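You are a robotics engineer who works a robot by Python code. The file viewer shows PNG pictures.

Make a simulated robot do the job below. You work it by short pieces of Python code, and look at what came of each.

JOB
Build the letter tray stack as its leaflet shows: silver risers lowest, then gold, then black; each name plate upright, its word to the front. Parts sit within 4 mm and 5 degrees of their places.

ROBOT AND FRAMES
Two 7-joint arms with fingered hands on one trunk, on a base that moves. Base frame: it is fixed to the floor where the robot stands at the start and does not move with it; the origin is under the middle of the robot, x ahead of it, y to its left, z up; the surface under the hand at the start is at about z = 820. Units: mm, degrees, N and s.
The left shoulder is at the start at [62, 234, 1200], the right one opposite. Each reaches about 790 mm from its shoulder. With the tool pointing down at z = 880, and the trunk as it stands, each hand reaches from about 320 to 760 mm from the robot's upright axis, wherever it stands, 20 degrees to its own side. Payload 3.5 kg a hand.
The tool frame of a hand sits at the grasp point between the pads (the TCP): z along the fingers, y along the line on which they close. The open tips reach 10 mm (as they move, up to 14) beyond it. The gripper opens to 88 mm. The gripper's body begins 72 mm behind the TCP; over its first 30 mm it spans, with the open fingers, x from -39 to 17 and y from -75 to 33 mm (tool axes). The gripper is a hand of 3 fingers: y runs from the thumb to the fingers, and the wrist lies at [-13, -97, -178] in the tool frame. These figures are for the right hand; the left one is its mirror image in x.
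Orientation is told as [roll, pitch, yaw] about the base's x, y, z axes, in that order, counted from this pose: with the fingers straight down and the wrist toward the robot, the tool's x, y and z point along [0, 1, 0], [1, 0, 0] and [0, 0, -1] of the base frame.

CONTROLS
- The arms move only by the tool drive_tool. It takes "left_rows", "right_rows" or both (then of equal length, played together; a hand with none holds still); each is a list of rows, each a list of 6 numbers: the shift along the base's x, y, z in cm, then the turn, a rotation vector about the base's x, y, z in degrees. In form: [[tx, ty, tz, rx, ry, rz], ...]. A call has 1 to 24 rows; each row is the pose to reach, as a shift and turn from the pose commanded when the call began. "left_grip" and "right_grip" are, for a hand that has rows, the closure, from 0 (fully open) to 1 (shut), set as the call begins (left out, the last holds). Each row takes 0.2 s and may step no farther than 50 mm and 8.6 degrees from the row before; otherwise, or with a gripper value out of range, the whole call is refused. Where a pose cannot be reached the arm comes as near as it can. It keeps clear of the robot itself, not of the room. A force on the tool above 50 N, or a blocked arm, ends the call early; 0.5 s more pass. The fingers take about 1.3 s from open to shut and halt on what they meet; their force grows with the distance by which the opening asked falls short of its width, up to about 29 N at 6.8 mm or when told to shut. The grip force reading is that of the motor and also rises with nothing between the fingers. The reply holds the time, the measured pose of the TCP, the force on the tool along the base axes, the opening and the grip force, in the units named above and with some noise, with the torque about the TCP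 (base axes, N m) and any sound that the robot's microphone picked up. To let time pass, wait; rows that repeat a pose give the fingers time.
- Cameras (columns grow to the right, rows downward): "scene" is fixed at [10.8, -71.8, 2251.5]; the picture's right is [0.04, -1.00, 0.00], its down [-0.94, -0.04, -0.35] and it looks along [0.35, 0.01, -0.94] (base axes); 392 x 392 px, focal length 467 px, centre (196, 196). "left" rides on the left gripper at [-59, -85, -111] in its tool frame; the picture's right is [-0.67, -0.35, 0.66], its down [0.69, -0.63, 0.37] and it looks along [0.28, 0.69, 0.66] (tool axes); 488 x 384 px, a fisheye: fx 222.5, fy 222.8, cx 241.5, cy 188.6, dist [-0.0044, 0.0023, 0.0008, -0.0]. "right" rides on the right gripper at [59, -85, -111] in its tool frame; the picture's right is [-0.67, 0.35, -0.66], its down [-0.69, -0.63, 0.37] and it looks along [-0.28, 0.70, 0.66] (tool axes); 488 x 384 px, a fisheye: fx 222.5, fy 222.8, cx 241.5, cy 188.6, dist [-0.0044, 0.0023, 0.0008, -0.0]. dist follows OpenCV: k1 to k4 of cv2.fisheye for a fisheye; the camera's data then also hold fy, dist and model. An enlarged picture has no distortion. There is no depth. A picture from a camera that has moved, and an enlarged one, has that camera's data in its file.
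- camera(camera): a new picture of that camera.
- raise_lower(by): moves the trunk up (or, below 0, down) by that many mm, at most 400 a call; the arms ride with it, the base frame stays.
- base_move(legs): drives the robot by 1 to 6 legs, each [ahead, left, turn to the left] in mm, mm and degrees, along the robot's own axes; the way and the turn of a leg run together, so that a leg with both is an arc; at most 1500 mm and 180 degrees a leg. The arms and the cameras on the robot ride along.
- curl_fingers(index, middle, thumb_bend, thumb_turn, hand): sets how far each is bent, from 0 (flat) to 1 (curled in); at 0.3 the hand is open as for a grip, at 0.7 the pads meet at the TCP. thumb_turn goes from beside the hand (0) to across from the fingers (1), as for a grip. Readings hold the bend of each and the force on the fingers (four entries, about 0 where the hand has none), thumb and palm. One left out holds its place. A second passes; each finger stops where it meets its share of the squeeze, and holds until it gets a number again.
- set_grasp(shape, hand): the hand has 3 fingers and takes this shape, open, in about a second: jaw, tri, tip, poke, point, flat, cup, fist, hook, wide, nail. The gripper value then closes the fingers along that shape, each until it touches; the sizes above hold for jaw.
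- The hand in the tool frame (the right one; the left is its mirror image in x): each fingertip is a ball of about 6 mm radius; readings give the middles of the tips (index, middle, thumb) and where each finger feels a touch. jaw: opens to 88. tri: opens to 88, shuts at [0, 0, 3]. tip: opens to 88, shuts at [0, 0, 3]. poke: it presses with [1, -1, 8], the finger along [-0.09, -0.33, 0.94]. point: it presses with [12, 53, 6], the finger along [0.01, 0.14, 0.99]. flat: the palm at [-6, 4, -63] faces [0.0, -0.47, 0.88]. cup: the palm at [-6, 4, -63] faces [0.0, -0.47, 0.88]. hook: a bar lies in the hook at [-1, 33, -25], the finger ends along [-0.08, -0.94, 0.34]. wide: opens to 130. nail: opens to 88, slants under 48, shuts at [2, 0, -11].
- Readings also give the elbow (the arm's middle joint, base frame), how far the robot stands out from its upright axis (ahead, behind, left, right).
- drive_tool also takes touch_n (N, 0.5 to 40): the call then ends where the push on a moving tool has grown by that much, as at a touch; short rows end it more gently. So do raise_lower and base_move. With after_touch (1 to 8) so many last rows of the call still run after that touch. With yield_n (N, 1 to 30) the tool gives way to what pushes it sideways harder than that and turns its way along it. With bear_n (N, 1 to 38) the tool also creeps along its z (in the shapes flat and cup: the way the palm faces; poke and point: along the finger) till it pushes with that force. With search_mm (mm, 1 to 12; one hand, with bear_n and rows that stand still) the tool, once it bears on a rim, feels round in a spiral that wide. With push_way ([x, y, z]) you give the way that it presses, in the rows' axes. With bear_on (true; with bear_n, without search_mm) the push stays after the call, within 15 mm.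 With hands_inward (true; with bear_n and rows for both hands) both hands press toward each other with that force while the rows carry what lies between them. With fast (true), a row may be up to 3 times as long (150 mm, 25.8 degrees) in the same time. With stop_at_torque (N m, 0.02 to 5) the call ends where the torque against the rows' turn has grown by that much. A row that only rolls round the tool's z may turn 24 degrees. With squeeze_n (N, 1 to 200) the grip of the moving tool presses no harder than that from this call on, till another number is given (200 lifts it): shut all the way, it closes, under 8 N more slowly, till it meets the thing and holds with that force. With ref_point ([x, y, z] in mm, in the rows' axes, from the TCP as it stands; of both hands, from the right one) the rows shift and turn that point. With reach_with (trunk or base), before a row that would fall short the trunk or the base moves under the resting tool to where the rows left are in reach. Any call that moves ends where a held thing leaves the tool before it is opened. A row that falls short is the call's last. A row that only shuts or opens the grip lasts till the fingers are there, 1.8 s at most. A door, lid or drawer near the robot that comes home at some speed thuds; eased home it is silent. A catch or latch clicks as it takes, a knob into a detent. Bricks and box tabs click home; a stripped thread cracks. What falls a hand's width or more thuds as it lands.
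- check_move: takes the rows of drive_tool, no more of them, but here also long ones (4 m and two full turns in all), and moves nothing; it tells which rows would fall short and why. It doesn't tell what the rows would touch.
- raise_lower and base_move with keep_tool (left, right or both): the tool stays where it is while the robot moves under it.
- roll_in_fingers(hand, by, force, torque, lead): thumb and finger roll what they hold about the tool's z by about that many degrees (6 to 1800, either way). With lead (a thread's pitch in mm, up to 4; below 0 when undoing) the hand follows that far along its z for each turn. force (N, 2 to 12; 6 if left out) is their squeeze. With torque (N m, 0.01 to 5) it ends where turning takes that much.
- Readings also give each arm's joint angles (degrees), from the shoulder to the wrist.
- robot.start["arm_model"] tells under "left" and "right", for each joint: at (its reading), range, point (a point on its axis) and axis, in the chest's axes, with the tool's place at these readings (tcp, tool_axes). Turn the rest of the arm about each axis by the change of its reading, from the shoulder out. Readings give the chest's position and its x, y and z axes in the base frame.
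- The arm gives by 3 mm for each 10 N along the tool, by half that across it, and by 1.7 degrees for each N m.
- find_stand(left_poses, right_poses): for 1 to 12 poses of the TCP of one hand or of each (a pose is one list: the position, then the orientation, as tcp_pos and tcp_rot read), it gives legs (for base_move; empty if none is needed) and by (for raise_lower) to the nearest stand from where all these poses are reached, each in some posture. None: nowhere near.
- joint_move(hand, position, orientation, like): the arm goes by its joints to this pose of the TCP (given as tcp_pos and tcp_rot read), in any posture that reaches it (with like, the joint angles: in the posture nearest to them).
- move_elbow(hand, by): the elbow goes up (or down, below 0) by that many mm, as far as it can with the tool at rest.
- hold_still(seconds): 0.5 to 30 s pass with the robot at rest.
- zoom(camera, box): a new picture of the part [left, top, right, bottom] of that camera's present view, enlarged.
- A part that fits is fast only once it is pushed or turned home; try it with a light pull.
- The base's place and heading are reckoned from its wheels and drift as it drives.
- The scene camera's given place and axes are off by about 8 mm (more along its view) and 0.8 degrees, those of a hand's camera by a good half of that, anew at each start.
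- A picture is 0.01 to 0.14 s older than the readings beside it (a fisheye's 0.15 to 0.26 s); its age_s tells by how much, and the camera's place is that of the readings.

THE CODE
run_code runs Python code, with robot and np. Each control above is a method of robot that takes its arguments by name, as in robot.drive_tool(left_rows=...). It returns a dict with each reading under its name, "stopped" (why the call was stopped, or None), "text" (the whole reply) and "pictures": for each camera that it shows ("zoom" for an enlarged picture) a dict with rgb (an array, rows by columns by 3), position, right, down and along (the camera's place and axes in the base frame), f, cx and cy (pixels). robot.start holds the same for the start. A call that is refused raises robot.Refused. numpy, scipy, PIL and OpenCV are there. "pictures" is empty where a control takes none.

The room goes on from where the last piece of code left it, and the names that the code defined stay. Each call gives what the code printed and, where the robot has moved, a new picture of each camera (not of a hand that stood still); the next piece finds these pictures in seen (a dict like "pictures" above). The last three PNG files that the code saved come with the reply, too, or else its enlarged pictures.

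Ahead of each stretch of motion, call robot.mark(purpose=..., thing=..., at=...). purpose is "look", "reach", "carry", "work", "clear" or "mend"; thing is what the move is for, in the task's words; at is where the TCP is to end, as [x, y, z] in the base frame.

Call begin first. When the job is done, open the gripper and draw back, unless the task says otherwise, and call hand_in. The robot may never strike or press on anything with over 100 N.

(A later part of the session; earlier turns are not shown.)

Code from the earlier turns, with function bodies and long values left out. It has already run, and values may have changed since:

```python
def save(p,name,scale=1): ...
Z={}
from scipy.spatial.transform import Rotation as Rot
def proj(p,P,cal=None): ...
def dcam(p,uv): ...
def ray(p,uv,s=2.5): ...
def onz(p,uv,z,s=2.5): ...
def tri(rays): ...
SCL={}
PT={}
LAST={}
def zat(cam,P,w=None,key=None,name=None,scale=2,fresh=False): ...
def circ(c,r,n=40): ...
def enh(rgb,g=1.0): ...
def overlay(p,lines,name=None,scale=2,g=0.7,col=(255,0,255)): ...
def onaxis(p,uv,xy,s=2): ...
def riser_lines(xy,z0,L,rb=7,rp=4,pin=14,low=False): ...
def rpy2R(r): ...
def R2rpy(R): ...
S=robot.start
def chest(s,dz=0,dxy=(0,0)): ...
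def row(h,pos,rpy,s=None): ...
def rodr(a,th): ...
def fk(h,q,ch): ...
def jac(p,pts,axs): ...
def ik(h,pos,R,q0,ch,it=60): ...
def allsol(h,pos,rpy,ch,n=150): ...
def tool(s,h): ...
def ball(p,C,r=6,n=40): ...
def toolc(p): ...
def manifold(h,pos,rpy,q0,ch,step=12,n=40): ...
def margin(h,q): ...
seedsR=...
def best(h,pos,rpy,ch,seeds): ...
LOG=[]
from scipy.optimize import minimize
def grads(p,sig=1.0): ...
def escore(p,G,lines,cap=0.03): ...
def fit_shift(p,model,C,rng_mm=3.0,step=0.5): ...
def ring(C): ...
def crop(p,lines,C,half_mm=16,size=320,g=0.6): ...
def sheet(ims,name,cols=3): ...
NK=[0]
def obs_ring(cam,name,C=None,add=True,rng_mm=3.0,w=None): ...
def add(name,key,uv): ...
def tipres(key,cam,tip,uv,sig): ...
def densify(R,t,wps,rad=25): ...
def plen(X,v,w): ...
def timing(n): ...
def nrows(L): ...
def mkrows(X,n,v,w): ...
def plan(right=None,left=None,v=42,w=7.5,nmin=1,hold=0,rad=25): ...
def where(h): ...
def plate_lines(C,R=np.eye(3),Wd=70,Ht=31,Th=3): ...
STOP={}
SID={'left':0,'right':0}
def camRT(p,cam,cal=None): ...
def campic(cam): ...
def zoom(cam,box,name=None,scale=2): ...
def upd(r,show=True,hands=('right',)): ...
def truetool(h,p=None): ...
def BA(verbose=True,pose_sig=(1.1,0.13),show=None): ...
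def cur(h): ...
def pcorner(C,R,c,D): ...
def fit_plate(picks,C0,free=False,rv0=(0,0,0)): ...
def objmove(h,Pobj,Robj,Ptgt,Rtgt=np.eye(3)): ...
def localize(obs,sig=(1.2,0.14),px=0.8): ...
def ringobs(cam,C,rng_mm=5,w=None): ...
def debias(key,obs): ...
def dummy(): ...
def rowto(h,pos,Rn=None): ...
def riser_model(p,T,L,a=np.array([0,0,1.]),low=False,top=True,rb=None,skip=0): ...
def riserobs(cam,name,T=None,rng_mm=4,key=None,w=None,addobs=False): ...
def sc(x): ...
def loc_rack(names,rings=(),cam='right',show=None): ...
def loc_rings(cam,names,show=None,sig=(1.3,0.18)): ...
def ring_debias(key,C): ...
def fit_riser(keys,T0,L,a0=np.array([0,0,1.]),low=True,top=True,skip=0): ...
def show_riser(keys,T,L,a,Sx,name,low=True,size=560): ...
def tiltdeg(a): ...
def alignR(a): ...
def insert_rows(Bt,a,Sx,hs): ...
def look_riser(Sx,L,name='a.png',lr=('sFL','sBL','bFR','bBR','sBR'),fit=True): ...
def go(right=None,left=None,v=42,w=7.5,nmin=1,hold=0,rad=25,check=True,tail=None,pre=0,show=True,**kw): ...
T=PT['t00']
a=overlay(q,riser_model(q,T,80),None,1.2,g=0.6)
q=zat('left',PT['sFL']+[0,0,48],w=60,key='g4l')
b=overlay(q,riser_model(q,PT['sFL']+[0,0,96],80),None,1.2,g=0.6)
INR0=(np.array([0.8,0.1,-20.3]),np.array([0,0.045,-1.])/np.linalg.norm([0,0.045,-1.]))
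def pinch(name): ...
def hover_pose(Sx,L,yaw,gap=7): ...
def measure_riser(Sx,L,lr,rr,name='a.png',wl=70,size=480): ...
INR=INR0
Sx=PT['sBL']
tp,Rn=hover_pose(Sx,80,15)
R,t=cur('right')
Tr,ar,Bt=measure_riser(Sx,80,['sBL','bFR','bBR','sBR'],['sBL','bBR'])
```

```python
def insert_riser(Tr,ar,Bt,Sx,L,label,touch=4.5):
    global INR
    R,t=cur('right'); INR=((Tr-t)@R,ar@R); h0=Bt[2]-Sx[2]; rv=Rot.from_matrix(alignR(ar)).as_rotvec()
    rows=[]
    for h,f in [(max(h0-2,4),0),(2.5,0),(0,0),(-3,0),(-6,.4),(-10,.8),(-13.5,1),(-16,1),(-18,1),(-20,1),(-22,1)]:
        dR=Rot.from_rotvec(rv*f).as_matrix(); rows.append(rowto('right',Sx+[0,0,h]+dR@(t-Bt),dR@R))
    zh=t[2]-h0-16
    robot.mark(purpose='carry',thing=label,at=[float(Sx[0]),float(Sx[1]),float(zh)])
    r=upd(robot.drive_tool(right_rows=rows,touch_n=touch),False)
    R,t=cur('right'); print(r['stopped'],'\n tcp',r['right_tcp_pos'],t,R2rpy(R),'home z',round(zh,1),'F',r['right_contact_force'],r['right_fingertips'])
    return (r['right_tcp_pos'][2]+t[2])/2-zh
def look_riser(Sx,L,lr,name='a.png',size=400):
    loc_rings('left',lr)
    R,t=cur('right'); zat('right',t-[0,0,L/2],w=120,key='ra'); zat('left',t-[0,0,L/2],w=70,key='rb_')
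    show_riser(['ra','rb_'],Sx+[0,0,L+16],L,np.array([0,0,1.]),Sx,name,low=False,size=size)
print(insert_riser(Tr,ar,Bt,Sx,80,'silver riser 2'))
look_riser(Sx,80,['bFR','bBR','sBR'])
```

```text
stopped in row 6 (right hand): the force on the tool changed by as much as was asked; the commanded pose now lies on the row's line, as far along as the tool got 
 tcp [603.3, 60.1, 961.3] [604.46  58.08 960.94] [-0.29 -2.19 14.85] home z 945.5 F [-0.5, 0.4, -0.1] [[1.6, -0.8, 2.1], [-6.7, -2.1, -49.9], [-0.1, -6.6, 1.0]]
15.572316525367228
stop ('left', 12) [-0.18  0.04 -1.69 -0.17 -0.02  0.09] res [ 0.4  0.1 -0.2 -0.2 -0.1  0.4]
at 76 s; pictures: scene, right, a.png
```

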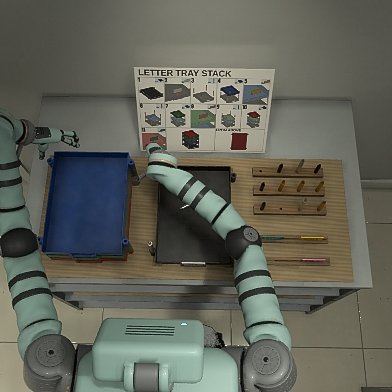

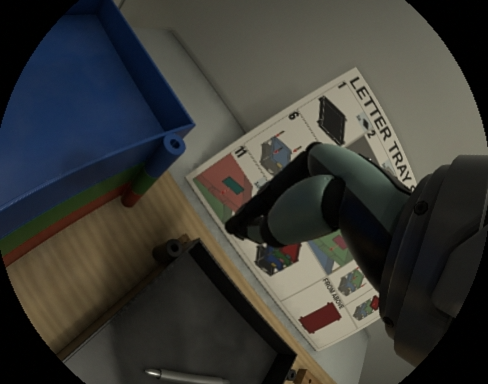

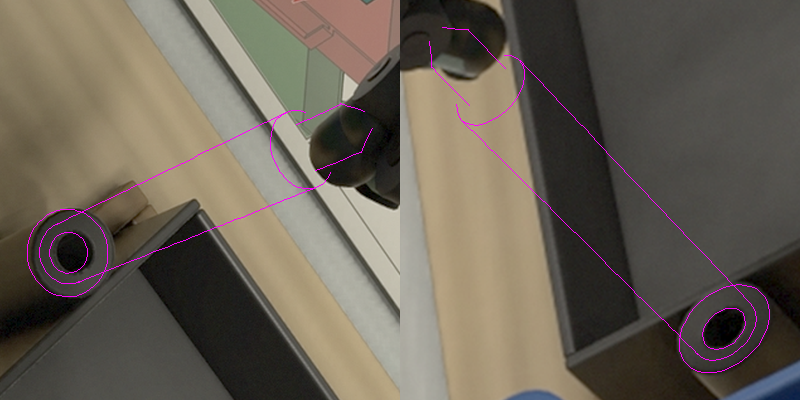

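```python
print(LOG[-1]['text'])
q=zat('scene',[510,-40,840],w=70,key='f1'); overlay(q,[],'a.png',2,g=0.6)
q=zat('left',[510,-40,840],w=90,key='f2'); overlay(q,[],'b.png',1.6,g=0.6)
q=zat('right',[510,-40,840],w=120,key='f3'); overlay(q,[],'c.png',1.6,g=0.6)
```

```text
clock: 73.2
left_tcp_pos: [568.1, 305.0, 1106.1]
left_tcp_rot: [0.0, -0.1, -65.1]
left_contact_force: [0.0, -0.7, 0.0]
left_ft_torque: [-0.02, -0.05, 0.0]
left_gripper_width: 87.6
left_grasp_force: 0.1
left_shape: jaw
left_bend: [0.3, 0.3, 0.3, 0.97]
left_finger forces: [0.0, 0.0, 0.0, 0.0, 0.1, 0.0]
left_fingertips: [[-5.1, 49.3, 2.4], [9.2, 49.7, 2.9], [0.0, -50.5, 0.9]]
left_joint angles: [72.0, 38.6, 4.3, 54.0, 113.7, -136.8, -2.2]
left_elbow: [286.5, 362.4, 1142.2]
right_tcp_pos: [603.3, 60.1, 961.3]
right_tcp_rot: [-0.3, -2.3, 14.9]
right_contact_force: [-0.5, 0.4, -0.1]
right_ft_torque: [-0.01, 0.02, 0.03]
right_gripper_width: 2.2
right_grasp_force: 17.8
right_shape: tip
right_bend: [0.72, 1.0, 0.66, 1.0]
right_finger forces: [0.0, 0.1, 0.1, 0.0, 0.0, 0.1]
right_fingertips: [[1.6, -0.8, 2.1], [-6.7, -2.1, -49.9], [-0.1, -6.6, 1.0]]
right_joint angles: [81.0, 10.9, -53.3, 53.3, 61.0, -77.0, 63.4]
right_elbow: [305.3, -193.3, 1120.3]
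right joints allow a turn about the tool's z of: [40.0, -50.0]
trunk travel left (down, up): [-260.0, 194.0]
robot x, y, heading: [-42.1, 3.3, -0.1]
stands out: [684.0, 246.0, 456.0, 303.0]
chest position: [-38.8, 1.4, 1184.4]
chest axes: [[0.9944, -0.0006, -0.1053], [0.0005, 1.0, -0.0011], [0.1053, 0.0011, 0.9944]]
stopped in row 6 (right hand): the force on the tool changed by as much as was asked; the commanded pose now lies on the row's line, as far along as the tool got
at 80 s; pictures: a.png, b.png, c.png
```

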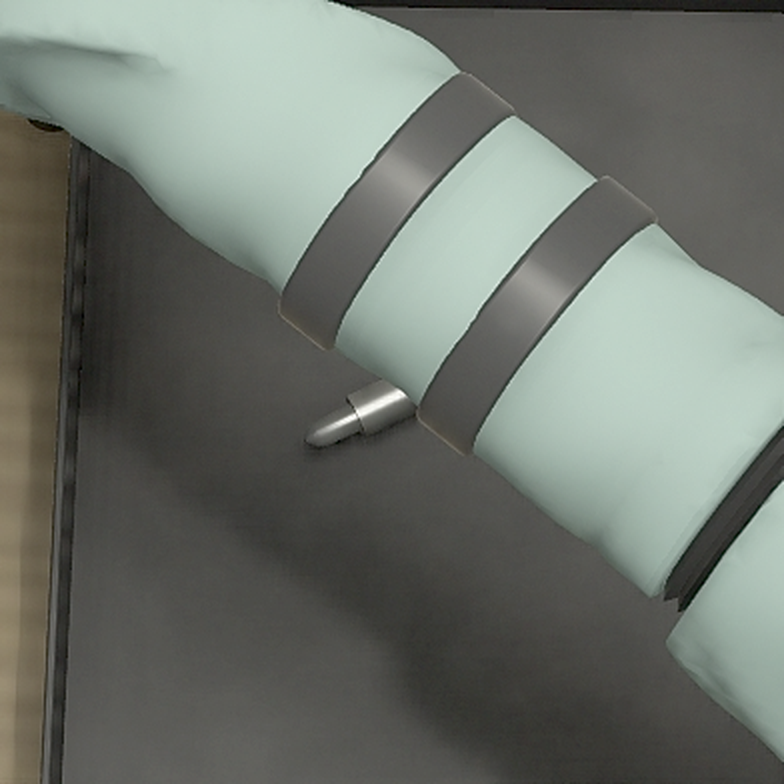

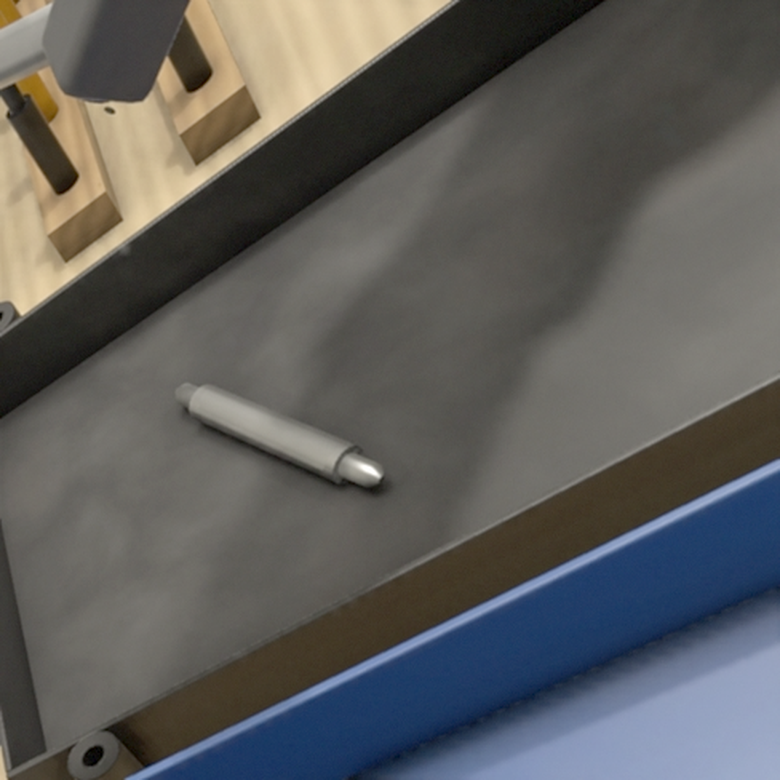

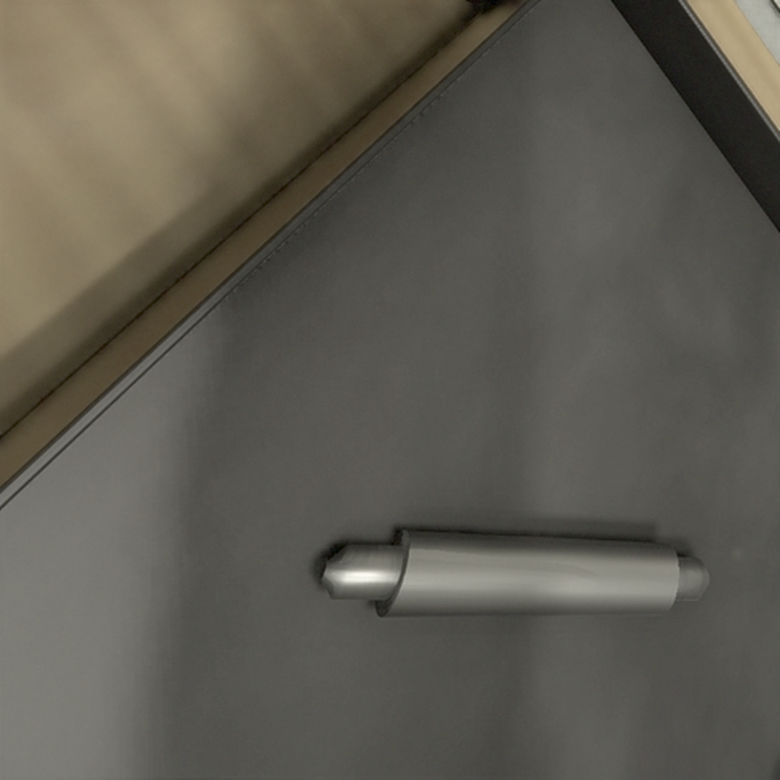

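```python
SCL['f2']=SCL['f3']=1.6
loc_rings('right',['sBL','bBR']); loc_rings('left',['sBL','bFR','bBR','sBR'])
Lp,e=tri([ray(Z['f1'],(306,441),2),ray(Z['f2'],(383,477),1.6),ray(Z['f3'],(324,572),1.6)]); print('L tip',Lp,e)
Rp_=onz(Z['f3'],(708,578),Lp[2],1.6); print(Rp_,onz(Z['f2'],(178,392),Lp[2],1.6))
def fit_lying(keys,Lp,ang,zfix=None):
    def un(x):
        a=np.array([np.cos(np.radians(x[3])),np.sin(np.radians(x[3])),0]); return np.array([x[0],x[1],x[2] if zfix is None else zfix])+56*a,a
    a=np.array([np.cos(np.radians(ang)),np.sin(np.radians(ang)),0]); x=np.append(Lp-56*a,ang)
    for sig,st in ((4.0,1.5),(1.2,0.4)):
        Gs={k:grads(Z[k],sig) for k in keys}
        x=minimize(lambda x:-sum(escore(Z[k],Gs[k],riser_model(Z[k],*un(x)[:1],80,un(x)[1],True),cap=0.03/sig) for k in keys),x,method='Nelder-Mead',options=dict(xatol=0.03,fatol=1e-5,initial_simplex=np.vstack([x,x+np.eye(4)*st]),maxfev=400)).x
    return un(x)
d=Lp-Rp_; Tl,al=fit_lying(['f2','f3'],Lp,np.degrees(np.arctan2(d[1],d[0]))); print(Tl,al,Tl-112*al)
ims=[overlay(Z[k],riser_model(Z[k],Tl,80,al,True),None,1.1,0.6) for k in ['f2','f3']]; sheet(ims,'a.png')
yaw0=np.degrees(np.arctan2(al[1],al[0]))-90; G=Tl-al*(112-27); print('yaw',yaw0,'grip',G)
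np.set_printoptions(precision=0)
q0=np.array(S['right_joint angles']); ch=chest(S)
for nm,pos,rpy in [('pick',G,[30,0,yaw0])]+[(f'{n} y{y}',PT[n]+[0,0,80],[-60,0,y]) for n in ['sBL','sBR','sFR'] for y in [30,50,70,90]]:
    print(nm,best('right',pos,rpy,ch,[q0]+seedsR))
np.set_printoptions(precision=2); print(rpy2R([30,0,yaw0]))
```

```text
stop ('right', 26) [-1.17  0.12 -0.57  0.02 -0.01 -0.12] res [ 0.2  0.  -0.2 -0. ]
stop ('left', 12) [-0.34 -0.32 -1.93 -0.22  0.    0.1 ] res [ 0.3  1.6  0.2 -0.1 -0.2 -0.9 -0.2 -0.1]
L tip [494.75 -15.75 840.68] [0.04, 0.17, 0.19]
[ 547.11 -114.44  840.68] [ 547.36 -113.4   840.68]
[494.83 -12.23 843.09] [-0.47  0.89  0.  ] [ 546.94 -111.37  843.09]
yaw 27.729163406180888 grip [534.38 -87.47 843.09]
pick (array([ 70.,  44., -83.,  68., 128., -31.,   3.]), array([ 277., -366., 1110.]), np.float64(957.5193009320087), np.float64(1149.4376101949715))
sBL y30 (array([ 92., -11., -91.,  27.,  50., -82.,  53.]), array([ 266.,  -69., 1130.]), np.float64(1083.7480828191299), np.float64(1160.3621064657607))
sBL y50 (array([  95.,    8., -101.,   61.,   45.,  -73.,   57.]), array([ 310., -151., 1169.]), np.float64(1000.4145420618611), np.float64(1238.441453293728))
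sBL y70 (array([  99.,   18., -108.,   73.,   28.,  -51.,   56.]), array([ 321., -198., 1199.]), np.float64(972.5544800232493), np.float64(1265.3864782778287))
sBL y90 (array([  99.,   25., -112.,   75.,   -3.,  -26.,   63.]), array([ 323., -234., 1209.]), np.float64(968.9995190118267), np.float64(1268.2946227362706))
sBR y30 (array([ 100.,   36., -117.,   86.,   51.,  -81.,   78.]), array([ 315., -290., 1230.]), np.float64(945.6616381539034), np.float64(1285.6850466793971))
sBR y50 (array([  96.,   48., -114.,   95.,   26.,  -62.,   68.]), array([ 297., -351., 1227.]), np.float64(929.6346333067493), np.float64(1288.325475742401))
sBR y70 (array([  91.,   57., -111.,   96.,   -2.,  -36.,   62.]), array([ 273., -395., 1221.]), np.float64(928.6010618756968), np.float64(1287.5032277244497))
sBR y90 (array([  88.,   61., -108.,   88.,  -78.,  -14.,  113.]), array([ 259., -416., 1212.]), np.float64(942.9722296565878), np.float64(1249.849231257504))
sFR y30 (array([  21.,   27.,  -48.,  138.,   12., -131.,   38.]), array([ 106., -348.,  920.]), np.float64(879.875396981289), np.float64(1020.5946777070628))
sFR y50 (array([ -8.,  -1., -21., 144.,   3., -77., -39.]), array([ -50., -225.,  884.]), np.float64(883.7965758166715), np.float64(903.8706939945648))
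sFR y70 None
sFR y90 (array([  75.,   87., -110.,  143.,  -29.,  -42.,   55.]), array([ 146., -506., 1221.]), np.float64(880.6121190204381), np.float64(1264.6228779377634))
[[-0.4   0.89 -0.23]
 [ 0.77  0.47  0.44]
 [ 0.5   0.   -0.87]]
at 86 s; pictures: a.png
```

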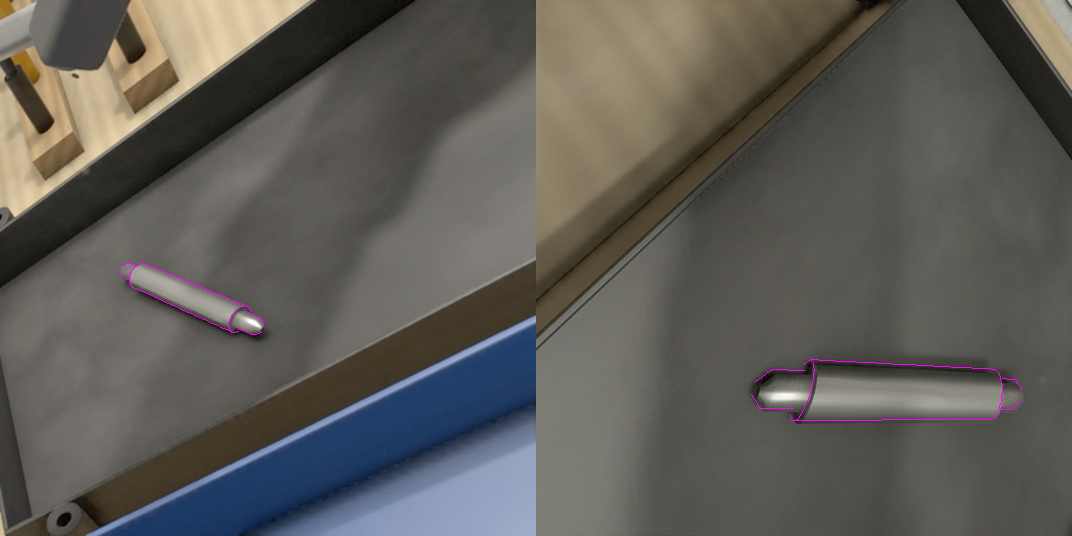

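```python
Tl=np.array([494.7,-16.3,840.]); G=Tl-al*(112-27); Rk=rpy2R([30,0,yaw0]); tk=G-Rk@[0.8,-0.8,2.7]
print(tk, robot.check_move(right_rows=[rowto('right',tk+[0,0,60],Rk),rowto('right',tk,Rk),rowto('right',tk+[0,0,100],Rk),rowto('right',tk+[20,60,150],[-15,0,40]),rowto('right',PT['sBL']+[0,0,110],[-60,0,55]),rowto('right',PT['sBL']+[0,0,70],[-60,0,55])])['text'])
robot.mark(purpose='mend',thing='silver riser 2, pick it up from the tray',at=tk.tolist())
r=go(right=[(tk+[10,20,100],[24,0,26],40),(tk+[0,0,18],Rk)],tail=[6,4,2],right_grip=0.62)
loc_rings('right',['sBL','sFL']); loc_rings('left',['sBL','bFR','bBR','sBR'])
R,t=cur('right'); print(t,R2rpy(R)); tips=np.array(S['right_fingertips'])@R.T+t
qa=zat('right',Tl-al*60,w=150,key='f3'); qb=zat('left',Tl-al*60,w=70,key='f2'); qc=zat('scene',Tl-al*60,w=50,key='f1')
sheet([overlay(q,riser_model(q,Tl,80,al,True)+[ball(q,tips[0]),ball(q,tips[2])],None,560/q['rgb'].shape[0],0.6) for q in (qa,qb,qc)],'a.png')
```

```text
[535.91 -92.97 841.94] every row is in reach
right fingertips at the last pose, as now bent (base frame): [[602.0, 59.0, 936.0], [576.0, 77.0, 965.0], [606.0, 59.0, 943.0]]
t 91.4 stopped: None
  right [537.4, -94.0, 858.3] [30.0, 0.4, 28.0] F [-0.4, 0.0, 0.6] T [0.03, -0.02, 0.03] w 30.4 g 0.2 
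     q [49.7, 32.6, -35.7, 69.8, 94.9, -63.8, 20.9] elb [235.8, -351.4, 1015.7] ff [0.0, 0.1, 0.0, 0.0, 0.0, 0.0] tips [[-0.4, 21.4, 4.0], [-6.3, -2.5, -40.3], [-0.4, -22.9, 2.4]]
    right joints allow a turn about the tool's z of [110.0, -40.0]
stop ('right', 27) [ 1.46  0.33  0.6   0.79  0.39 -1.89] res [ 0.  -0.4  0.   0.4]
stop ('left', 13) [-1.92  2.27 -0.19  0.26  0.22  0.1 ] res [-2.1  3.3 -0.8 -1.2  0.6  0.4  2.6 -8.4]
[540.38 -93.7  858.3 ] [28.76 -0.48 29.18]
at 91 s; pictures: scene, right, a.png
```

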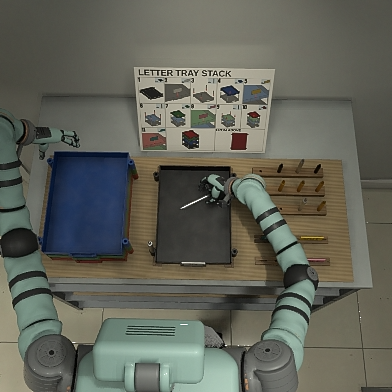

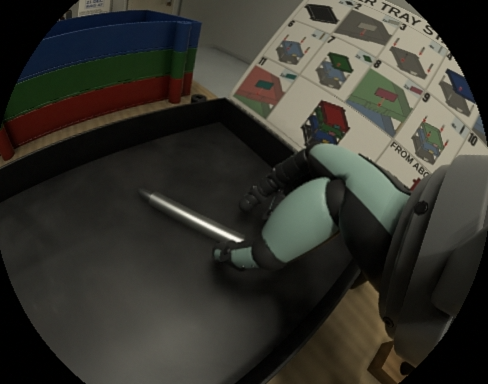

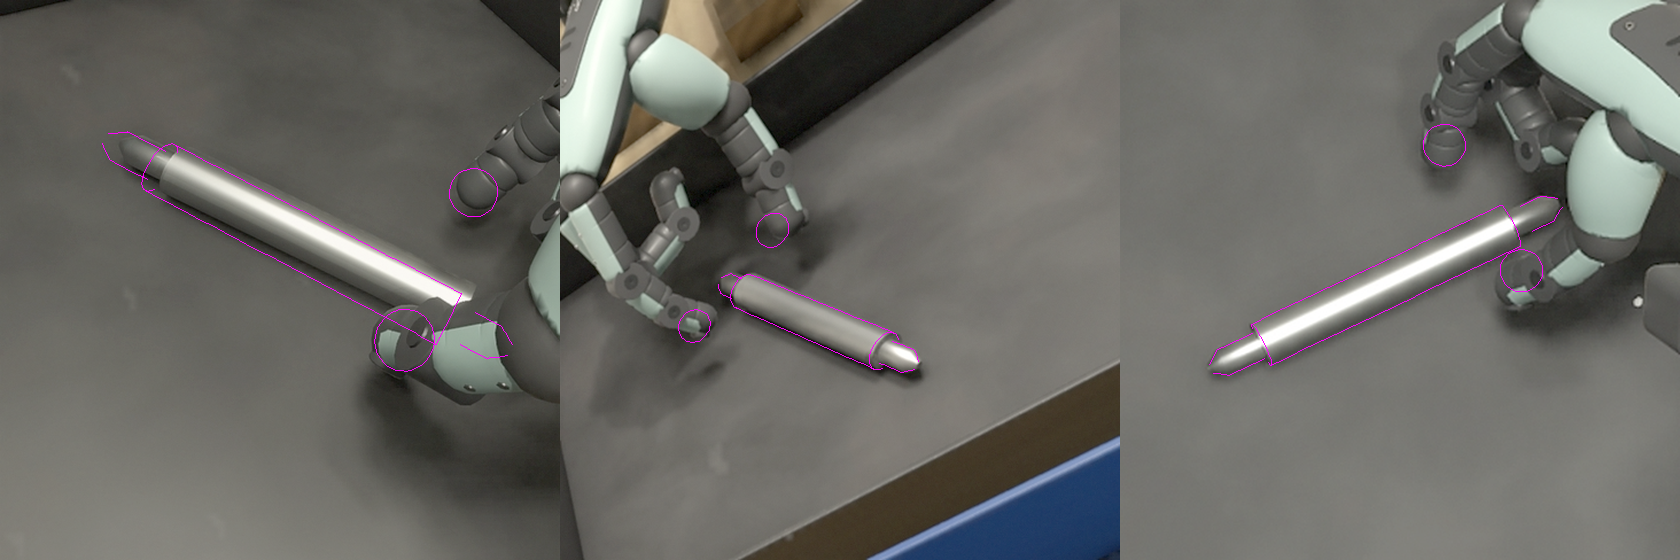

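```python
STOP.pop(('right',SID['right'])); STOP.pop(('left',SID['left']))
def ringobs(cam,C,rng_mm=5,w=None):
    nm=C if isinstance(C,str) else ''
    C=PT[C] if isinstance(C,str) else np.array(C,float); NK[0]+=1; key=f'z{NK[0]}'
    if cam not in LAST: campic(cam)
    p=LAST[cam]; u,v=proj(p,C)
    if cam!='scene' and not(6<u<482 and 6<v<378 and np.hypot(u-241.5,v-188.6)<245): print('  out of view',cam,nm); return None
    q=zat(cam,C,w=w or (50 if cam=='scene' else 60),key=key,scale=1); Cn,x=fit_shift(q,ring,C,rng_mm)
    G=grads(q,1.2); s0=escore(q,G,ring(Cn),cap=0.01); s1=np.mean([escore(q,G,[circ(Cn,r,48)],cap=0.01) for r in (6.3,7.0)])
    if s0<0.0035 or s0<1.8*s1: print('  rejected',cam,nm,round(s0*1000,1),round(s1*1000,1)); return None
    return (key,C,proj(q,Cn))
def loc_rings(cam,names,sig=(1.3,0.18),extra=()):
    ob=[o for o in [ringobs(cam,n) for n in names] if o is not None]+list(extra)
    if ob: localize(ob,sig=sig)
    return ob
loc_rings('left',['sBL','bFR','bBR','sBR','bBL'])
q=Z['f3']; M=Tl-56*al; Tn,x=fit_shift(q,lambda C:riser_model(q,C,80,al,True),Tl,4); print(x)
localize([('f3',Tl-20*al,proj(q,Tn-20*al)*2),('f3',Tl-80*al,proj(q,Tn-80*al)*2)])
R,t=cur('right'); print(t,R2rpy(R))
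rows=[rowto('right',tk+[0,0,h],Rk) for h in [11,7,4,2,0,-2,-4]]
r=upd(robot.drive_tool(right_rows=rows,touch_n=2.0))
R,t=cur('right'); print(t,R2rpy(R)); tips=np.array(S['right_fingertips'])@R.T+t
qa=zat('right',Tl-al*70,w=130,key='f3'); qb=zat('left',Tl-al*70,w=50,key='f2'); qc=zat('scene',Tl-al*70,w=40,key='f1')
sheet([overlay(q,riser_model(q,Tl,80,al,True)+[ball(q,tips[0]),ball(q,tips[2])],None,520/q['rgb'].shape[0],0.6) for q in (qa,qb,qc)],'a.png')
```

```text
rejected left sBR 6.5 5.7
stop ('left', 13) [ 0.06  0.08 -1.74 -0.15 -0.08  0.02] res [-0.4  0.6  0.2 -0.   0.1 -0.4  0.1  0. ]
[-1.49  2.16]
stop ('right', 27) [ 0.9  -2.14  0.46  0.07  0.04  0.01] res [ 0.  -0.1  0.1 -0.1]
[538.64 -92.02 858.48] [30.05  0.46 27.88]
t 93.1 stopped: stopped in row 6 (right hand): the force on the tool changed by as much as was asked; the commanded pose now lies on the row's line, as far along as the tool got
  right [533.7, -94.6, 843.8] [29.6, 0.2, 27.6] F [0.0, 0.0, 1.8] T [0.0, 0.01, 0.02] w 31.0 g 0.1 
     q [48.3, 31.8, -35.7, 68.9, 93.6, -61.9, 19.0] elb [232.3, -350.9, 1013.5] ff [0.2, 0.0, 0.0, 0.0, 1.4, 0.0] tips [[-0.4, 21.4, 4.0], [-6.3, -2.5, -40.3], [-0.4, -22.9, 2.4]]
    right_touch [None, None, [-5.0, -26.6, 9.6]]
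    right joints allow a turn about the tool's z of [110.0, -40.0]
    stopped in row 6 (right hand) the force on the tool changed by as much as was asked; the commanded pose now lies on the row's line, as far along as the tool got
[535.14 -93.15 843.56] [29.75  0.2  27.49]
at 93 s; pictures: scene, right, a.png
```

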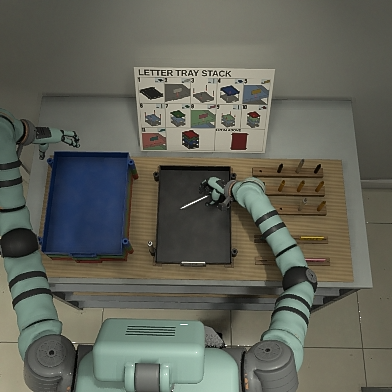

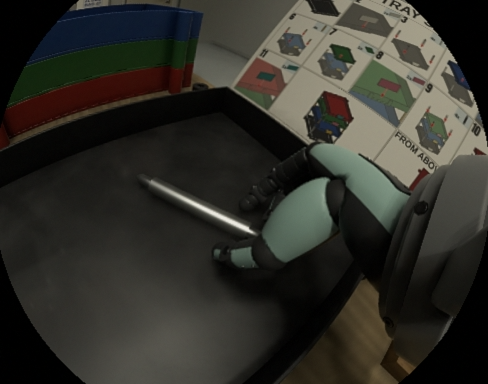

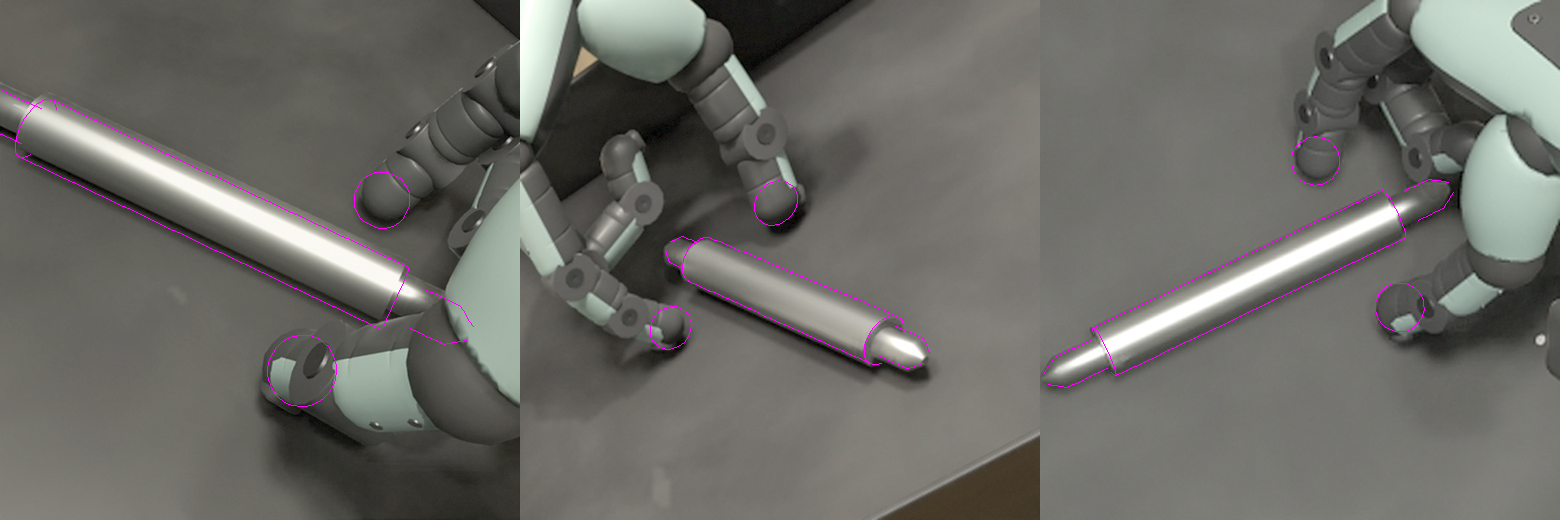

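```python
r=upd(robot.drive_tool(right_rows=[[0]*6]*6,right_grip=0.79,bear_n=3))
R,t=cur('right'); print(t)
r=upd(robot.drive_tool(right_rows=[[0]*6]*6,right_grip=1.0,squeeze_n=6,bear_n=3))
R,t=cur('right'); print(t,R2rpy(R)); tips=np.array(S['right_fingertips'])@R.T+t
qa=zat('right',Tl-al*80,w=100,key='f3'); qb=zat('left',Tl-al*70,w=40,key='f2'); qc=zat('scene',Tl-al*70,w=40,key='f1')
sheet([overlay(q,riser_model(q,Tl,80,al,True)+[ball(q,tips[0]),ball(q,tips[2])],None,520/q['rgb'].shape[0],0.6) for q in (qa,qb,qc)],'a.png')
```

```text
t 95.3 stopped: None
  right [532.6, -92.2, 842.5] [29.7, 0.1, 27.6] F [0.4, 0.7, 4.5] T [-0.03, 0.04, 0.04] w 17.6 g 0.2 
     q [48.2, 31.6, -35.8, 69.1, 93.3, -61.6, 19.2] elb [230.8, -344.0, 1006.7] ff [0.6, 0.1, 0.0, 0.1, 3.7, 0.0] tips [[0.3, 12.5, 2.9], [-7.4, -3.2, -41.1], [0.4, -14.1, 2.3]]
    left_mean force [-0.05, -0.01, -0.24]
    right_mean force [0.25, -0.51, 3.17]
    right_touch [[-4.4, 13.8, 9.7], None, [-3.8, -15.0, 9.0]]
    right joints allow a turn about the tool's z of [110.0, -40.0]
[534.06 -92.31 840.15]
t 96.9 stopped: None
  right [532.4, -92.1, 842.0] [29.7, 0.1, 27.6] F [-0.5, -0.6, 2.9] T [-0.01, 0.04, 0.02] w 13.1 g 6.1 
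     q [48.1, 31.7, -35.8, 69.2, 93.2, -61.6, 19.2] elb [228.7, -348.2, 1008.3] ff [5.1, 0.1, 0.0, 0.0, 5.7, 0.0] tips [[1.2, 9.4, 2.5], [-7.1, -0.9, -48.1], [1.3, -11.9, 2.0]]
    left_mean force [0.03, -0.17, -0.09]
    right_mean force [-0.13, -0.86, 3.08]
    right_touch [[0.9, 6.0, 2.2], None, [0.1, -9.1, 3.5]]
    right joints allow a turn about the tool's z of [110.0, -40.0]
[533.93 -92.16 839.62] [29.81  0.16 27.51]
at 97 s; pictures: scene, right, a.png
```

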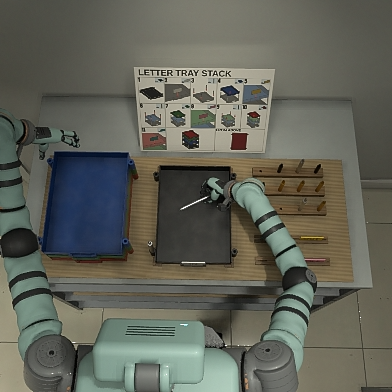

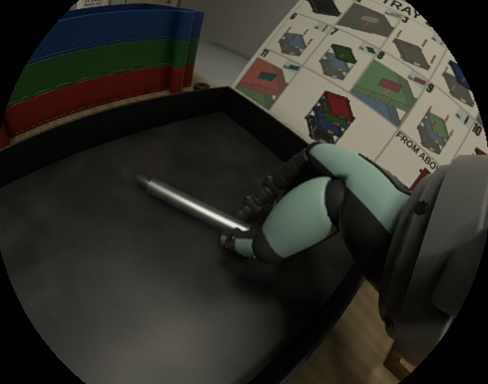

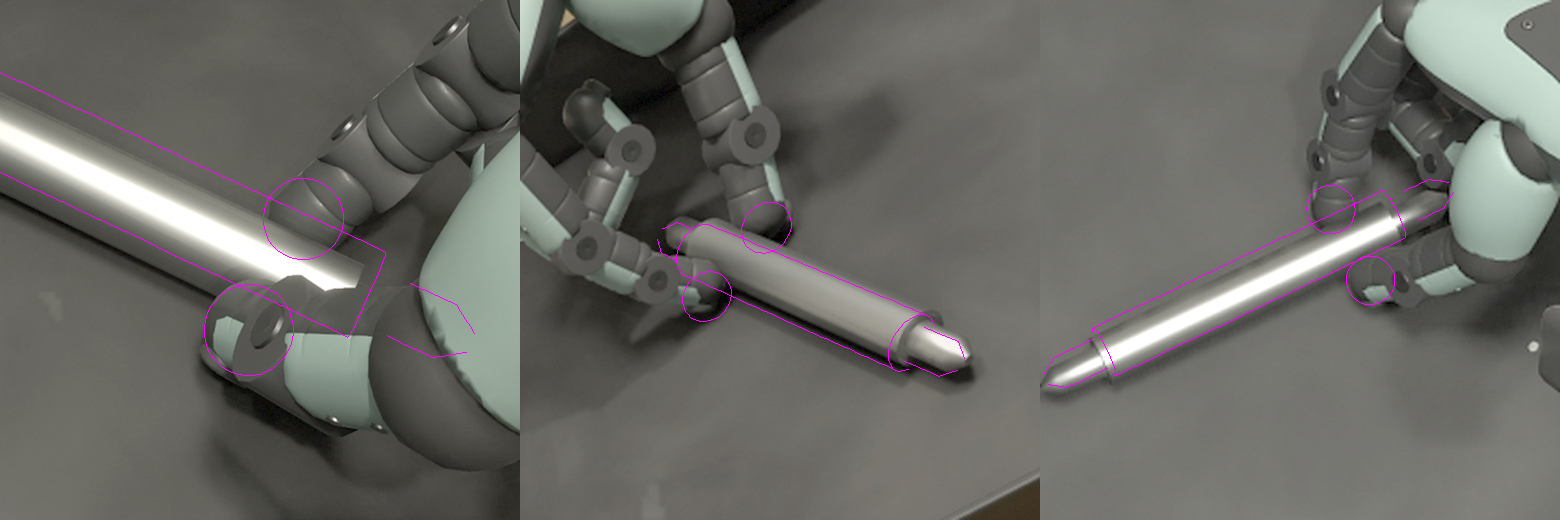

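```python
robot.mark(purpose='mend',thing='silver riser 2, lift and turn upright',at=[530,-82,885])
rows=[list((al*(85-np.sqrt(85**2-h*h))+[0,0,h])/10)+[0,0,0] for h in [5,12,20,28,36,42,45]]
r=upd(robot.drive_tool(right_rows=rows))
R,t=cur('right'); print(t,R2rpy(R)); tips=np.array(S['right_fingertips'])@R.T+t
qa=zat('right',t+al*30-[0,0,10],w=170,key='f3'); qb=zat('left',t+al*30-[0,0,10],w=60,key='f2'); qc=zat('scene',t+al*30,w=50,key='f1')
sheet([overlay(q,[ball(q,tips[0]),ball(q,tips[2])],None,520/q['rgb'].shape[0],0.6) for q in (qa,qb,qc)],'a.png')
```

```text
t 98.5 stopped: None
  right [528.2, -81.1, 887.3] [29.7, 0.0, 27.5] F [-0.2, 0.4, -0.4] T [0.02, -0.04, -0.05] w 13.1 g 6.0 
     q [50.3, 34.8, -36.6, 77.0, 92.6, -64.9, 29.2] elb [234.3, -362.6, 1024.1] ff [4.1, 0.1, 0.1, 0.1, 3.9, 0.0] tips [[1.2, 9.4, 2.5], [-7.1, -0.9, -48.1], [1.3, -11.9, 2.0]]
    right_touch [[0.6, 4.8, 2.6], None, [0.1, -8.4, 3.2]]
    right joints allow a turn about the tool's z of [120.0, -60.0]
[529.23 -81.98 884.9 ] [29.72  0.17 27.48]
at 99 s; pictures: scene, right, a.png
```

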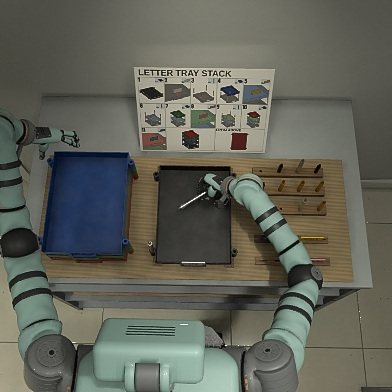

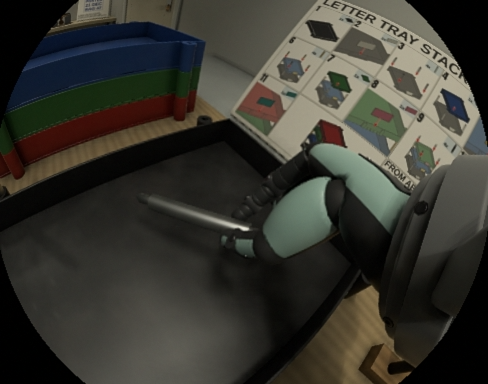

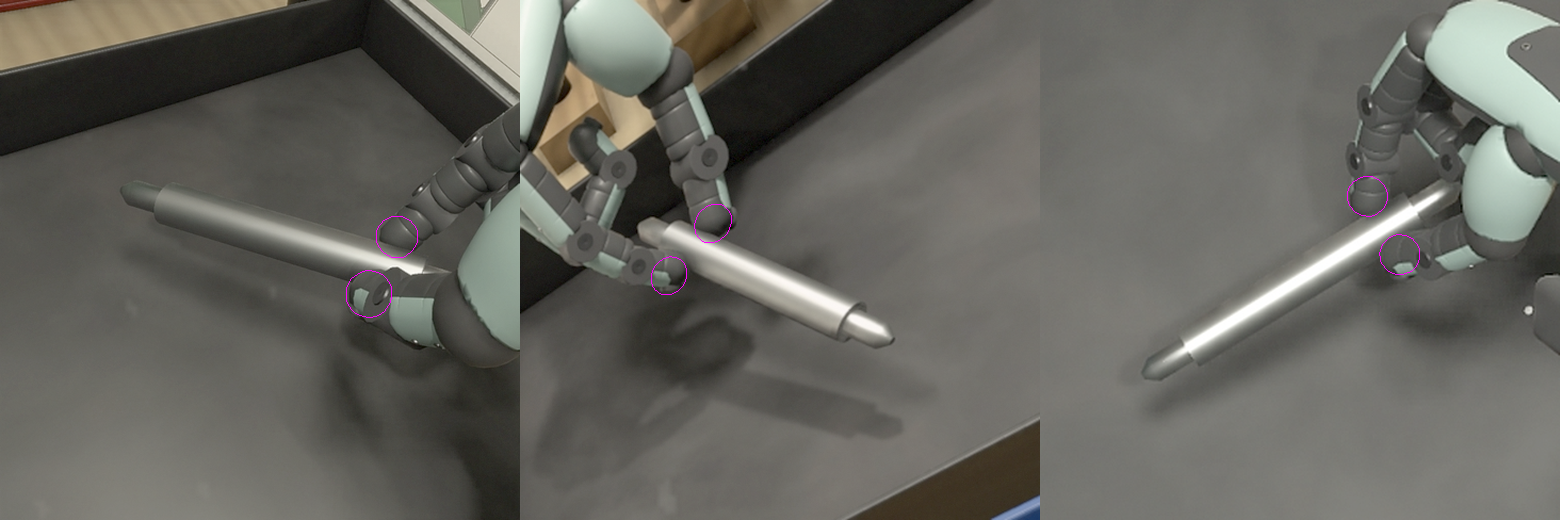

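```python
Bp,e=tri([ray(Z['f3'],(120,189),520/488),ray(Z['f2'],(373,342),520/488),ray(Z['f1'],(103,378),520/392)]); Gp=t+R@[0.6,-1.3,2.8]
a=(Gp-Bp); print(Bp,e,np.linalg.norm(a)); Lg=np.linalg.norm(a); a/=Lg; print('axis in tool',a@R,'beta',np.degrees(np.arctan2(-(a@R)[0],-(a@R)[2])))
INR=((Bp+112*a-t)@R,a@R); Sx=PT['sBL']
beta=np.degrees(np.arctan2(-(a@R)[0],-(a@R)[2]))
def hover_pose(Sx,L,yaw,gap=7,roll=0):
    R=rpy2R([roll,0,yaw]); R=alignR(R@INR[1])@R
    return Sx+[0,0,gap]-R@(INR[0]-INR[1]*(L+32)),R
tp,Rn=hover_pose(Sx,80,50,gap=22,roll=-beta); print(tp,R2rpy(Rn))
robot.mark(purpose='carry',thing='silver riser 2',at=(tp-[0,0,38]).tolist())
r=go(right=[(t+[0,10,95],[10,0,32],40),(tp+[-10,-25,12],Rn,15),(tp,Rn)],w=7,tail=[4,2])
loc_rings('left',['sBL','bFR','bBR','sBR','bBL']); loc_rings('right',['sBL','bBR','bFR','bBL'])
R,t=cur('right'); print(t,R2rpy(R)); Tg=t+R@INR[0]; ag=R@INR[1]
qa=zat('right',t-[0,0,45],w=170,key='ra'); qb=zat('left',t-[0,0,45],w=80,key='rb_'); qc=zat('scene',t-[0,0,45],w=50,key='f1')
sheet([overlay(q,riser_model(q,Tg,80,ag,True)+ring(Sx),None,520/q['rgb'].shape[0],0.6) for q in (qa,qb,qc)],'a.png')
```

```text
[484.37  -8.75 865.61] [0.42, 0.16, 0.54] 85.62368709705622
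axis in tool [-0.75  0.05 -0.66] beta 48.68456623107665
[602.15  63.7  979.59] [-48.68  -3.11  50.  ]
t 102.6 stopped: None
  right [600.7, 63.7, 982.0] [-48.6, -2.8, 50.4] F [-0.1, 0.2, -0.7] T [0.0, 0.01, 0.02] w 11.7 g 6.5 
     q [80.8, 11.9, -66.5, 67.6, 37.4, -78.1, 37.4] elb [305.6, -195.0, 1115.5] ff [4.0, 0.0, 0.0, 0.0, 4.0, 0.0] tips [[1.2, 9.4, 2.5], [-7.1, -0.9, -48.1], [1.5, -12.0, 1.9]]
    right_touch [[1.3, 5.6, 3.1], None, [1.0, -8.1, 3.5]]
    right joints allow a turn about the tool's z of [70.0, -60.0]
  rejected left sBR 3.2 2.8
stop ('left', 16) [ 0.14 -1.34 -1.   -0.14 -0.06  0.1 ] res [-0.3  1.4  0.2 -0.1  0.1 -1.   0.  -0. ]
  out of view right bFR
  out of view right bBL
stop ('right', 32) [-0.14 -0.42  0.28  0.02  0.    0.01] res [ 0. -0. -0.  0.]
[601.48  63.29 981.64] [-48.45  -2.8   50.42]
at 103 s; pictures: scene, right, a.png
```

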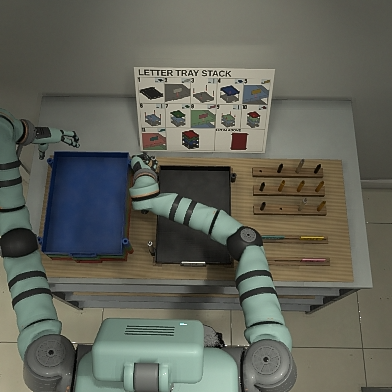

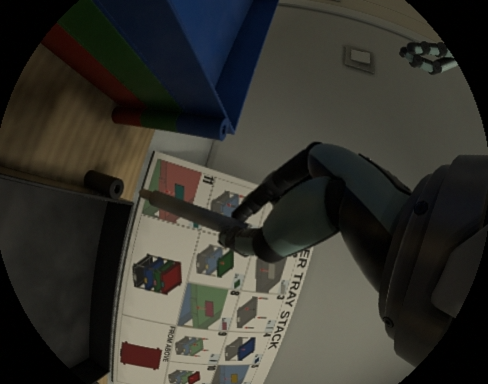

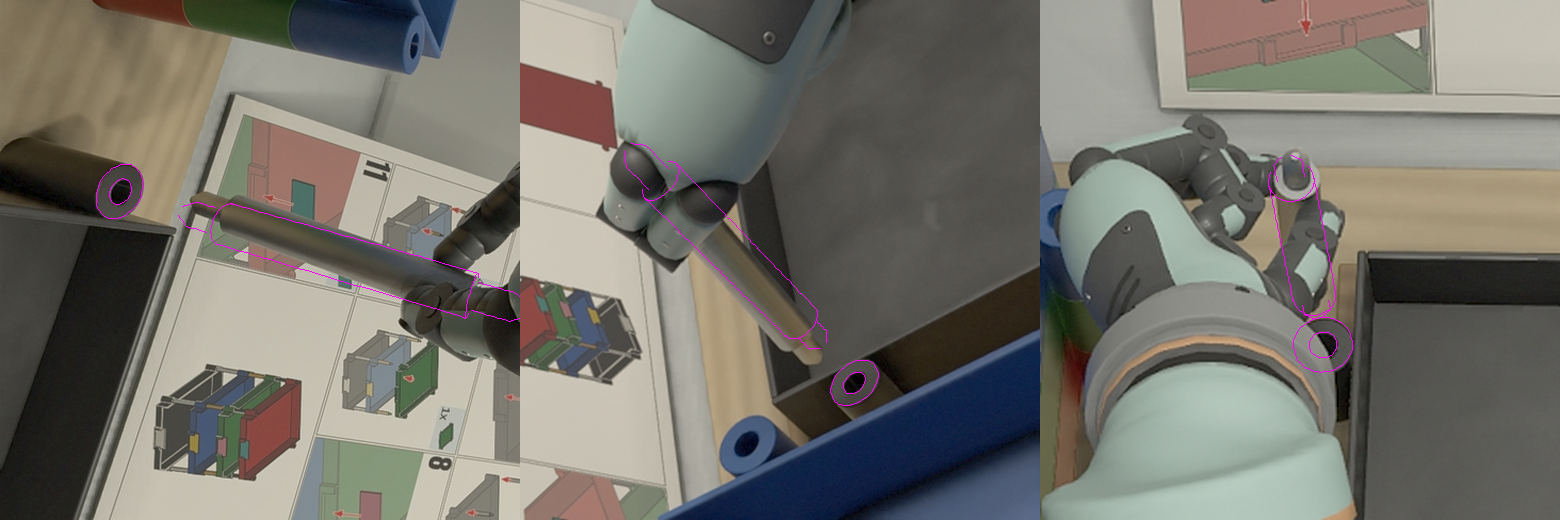

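```python
Bp,e=tri([ray(Z['ra'],(190,200),520/488),ray(Z['rb_'],(299,362),520/488)]); print(Bp-Sx,e)
Tp=onz(Z['f1'],(253,157),Bp[2]+111.5,520/392); a=(Tp-Bp)/np.linalg.norm(Tp-Bp); print(Tp,tiltdeg(a))
Tr,ar=fit_riser(['ra','rb_','f1'],Bp+112*a,80,a); Bt=Tr-112*ar; print(Bt-Sx,tiltdeg(ar))
show_riser(['ra','rb_','f1'],Tr,80,ar,Sx,'a.png',size=420)
```

```text
[ 2.26  3.66 23.01] [0.15, 0.15]
[ 602.87   59.78 1004.11] [-1.07 -2.87]
[ 1.9   4.02 23.75] [-0.77 -3.46]
at 103 s; pictures: a.png
```

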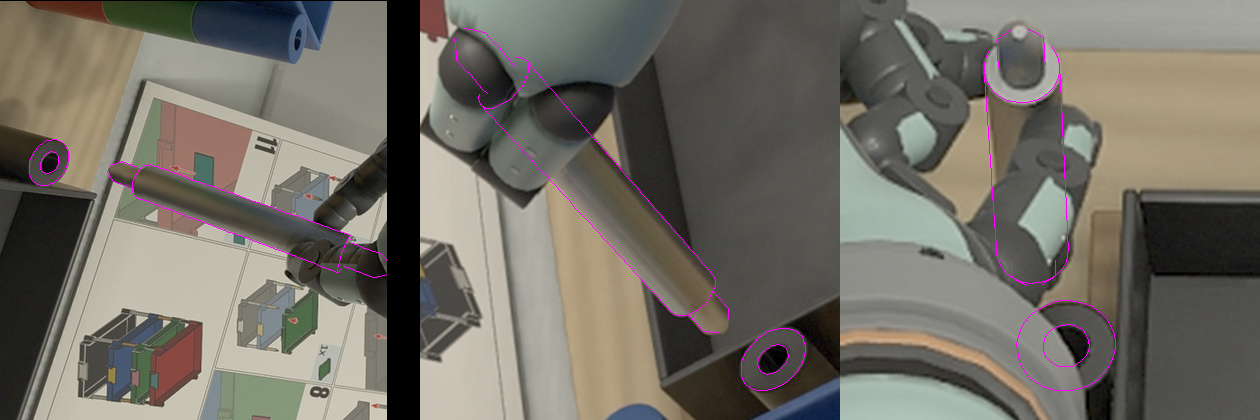

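```python
R,t=cur('right'); INR=((Tr-t)@R,ar@R)
rows=insert_rows(Bt,ar,Sx,[19,13,9,6,4.5,4])
r=upd(robot.drive_tool(right_rows=rows))
loc_rings('left',['sBL','bFR','bBR','bBL']); loc_rings('right',['sBL','bBR'])
R,t=cur('right'); Tg=t+R@INR[0]; ag=R@INR[1]
qa=zat('right',t-[0,0,45],w=170,key='ra'); qb=zat('left',t-[0,0,55],w=70,key='rb_'); qc=zat('scene',t-[0,0,45],w=50,key='f1')
print(ring_debias('ra',Sx),ring_debias('rb_',Sx))
Tr,ar=fit_riser(['ra','rb_','f1'],Tg,80,ag); Bt=Tr-112*ar; print(Bt-Sx,tiltdeg(ar),(Tr-t)@R,ar@R,INR)
show_riser(['ra','rb_','f1'],Tr,80,ar,Sx,'a.png',size=460)
```

```text
t 104.0 stopped: None
  right [600.3, 63.4, 960.9] [-50.2, 0.0, 50.5] F [-0.4, -0.1, -0.6] T [-0.04, 0.02, 0.01] w 11.7 g 5.8 
     q [80.1, 9.6, -68.3, 64.0, 36.2, -77.6, 36.2] elb [300.7, -181.6, 1108.6] ff [4.0, 0.0, 0.0, 0.0, 3.9, 0.0] tips [[1.2, 9.4, 2.5], [-7.1, -0.9, -48.1], [1.5, -12.0, 1.9]]
    right_touch [[1.4, 5.0, 3.1], None, [0.6, -6.8, 3.8]]
    right joints allow a turn about the tool's z of [60.0, -50.0]
stop ('left', 16) [ 0.16 -1.36 -1.07 -0.15 -0.06  0.09] res [-0.2  1.4  0.2 -0.  -0.  -1.1  0.1 -0. ]
stop ('right', 33) [ 0.99  1.49  0.07 -0.08  0.05  0.02] res [-0.  0.  0.  0.]
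[-0.05  0.17] [-0.05  0.51]
[ 0.88 -0.1   2.07] [-0.57  0.05] [-18.45  -0.36 -11.55] [-0.76 -0.   -0.65] (array([-20.3 ,  -1.13, -12.65]), array([-0.77, -0.01, -0.64]))
at 104 s; pictures: scene, right, a.png
```

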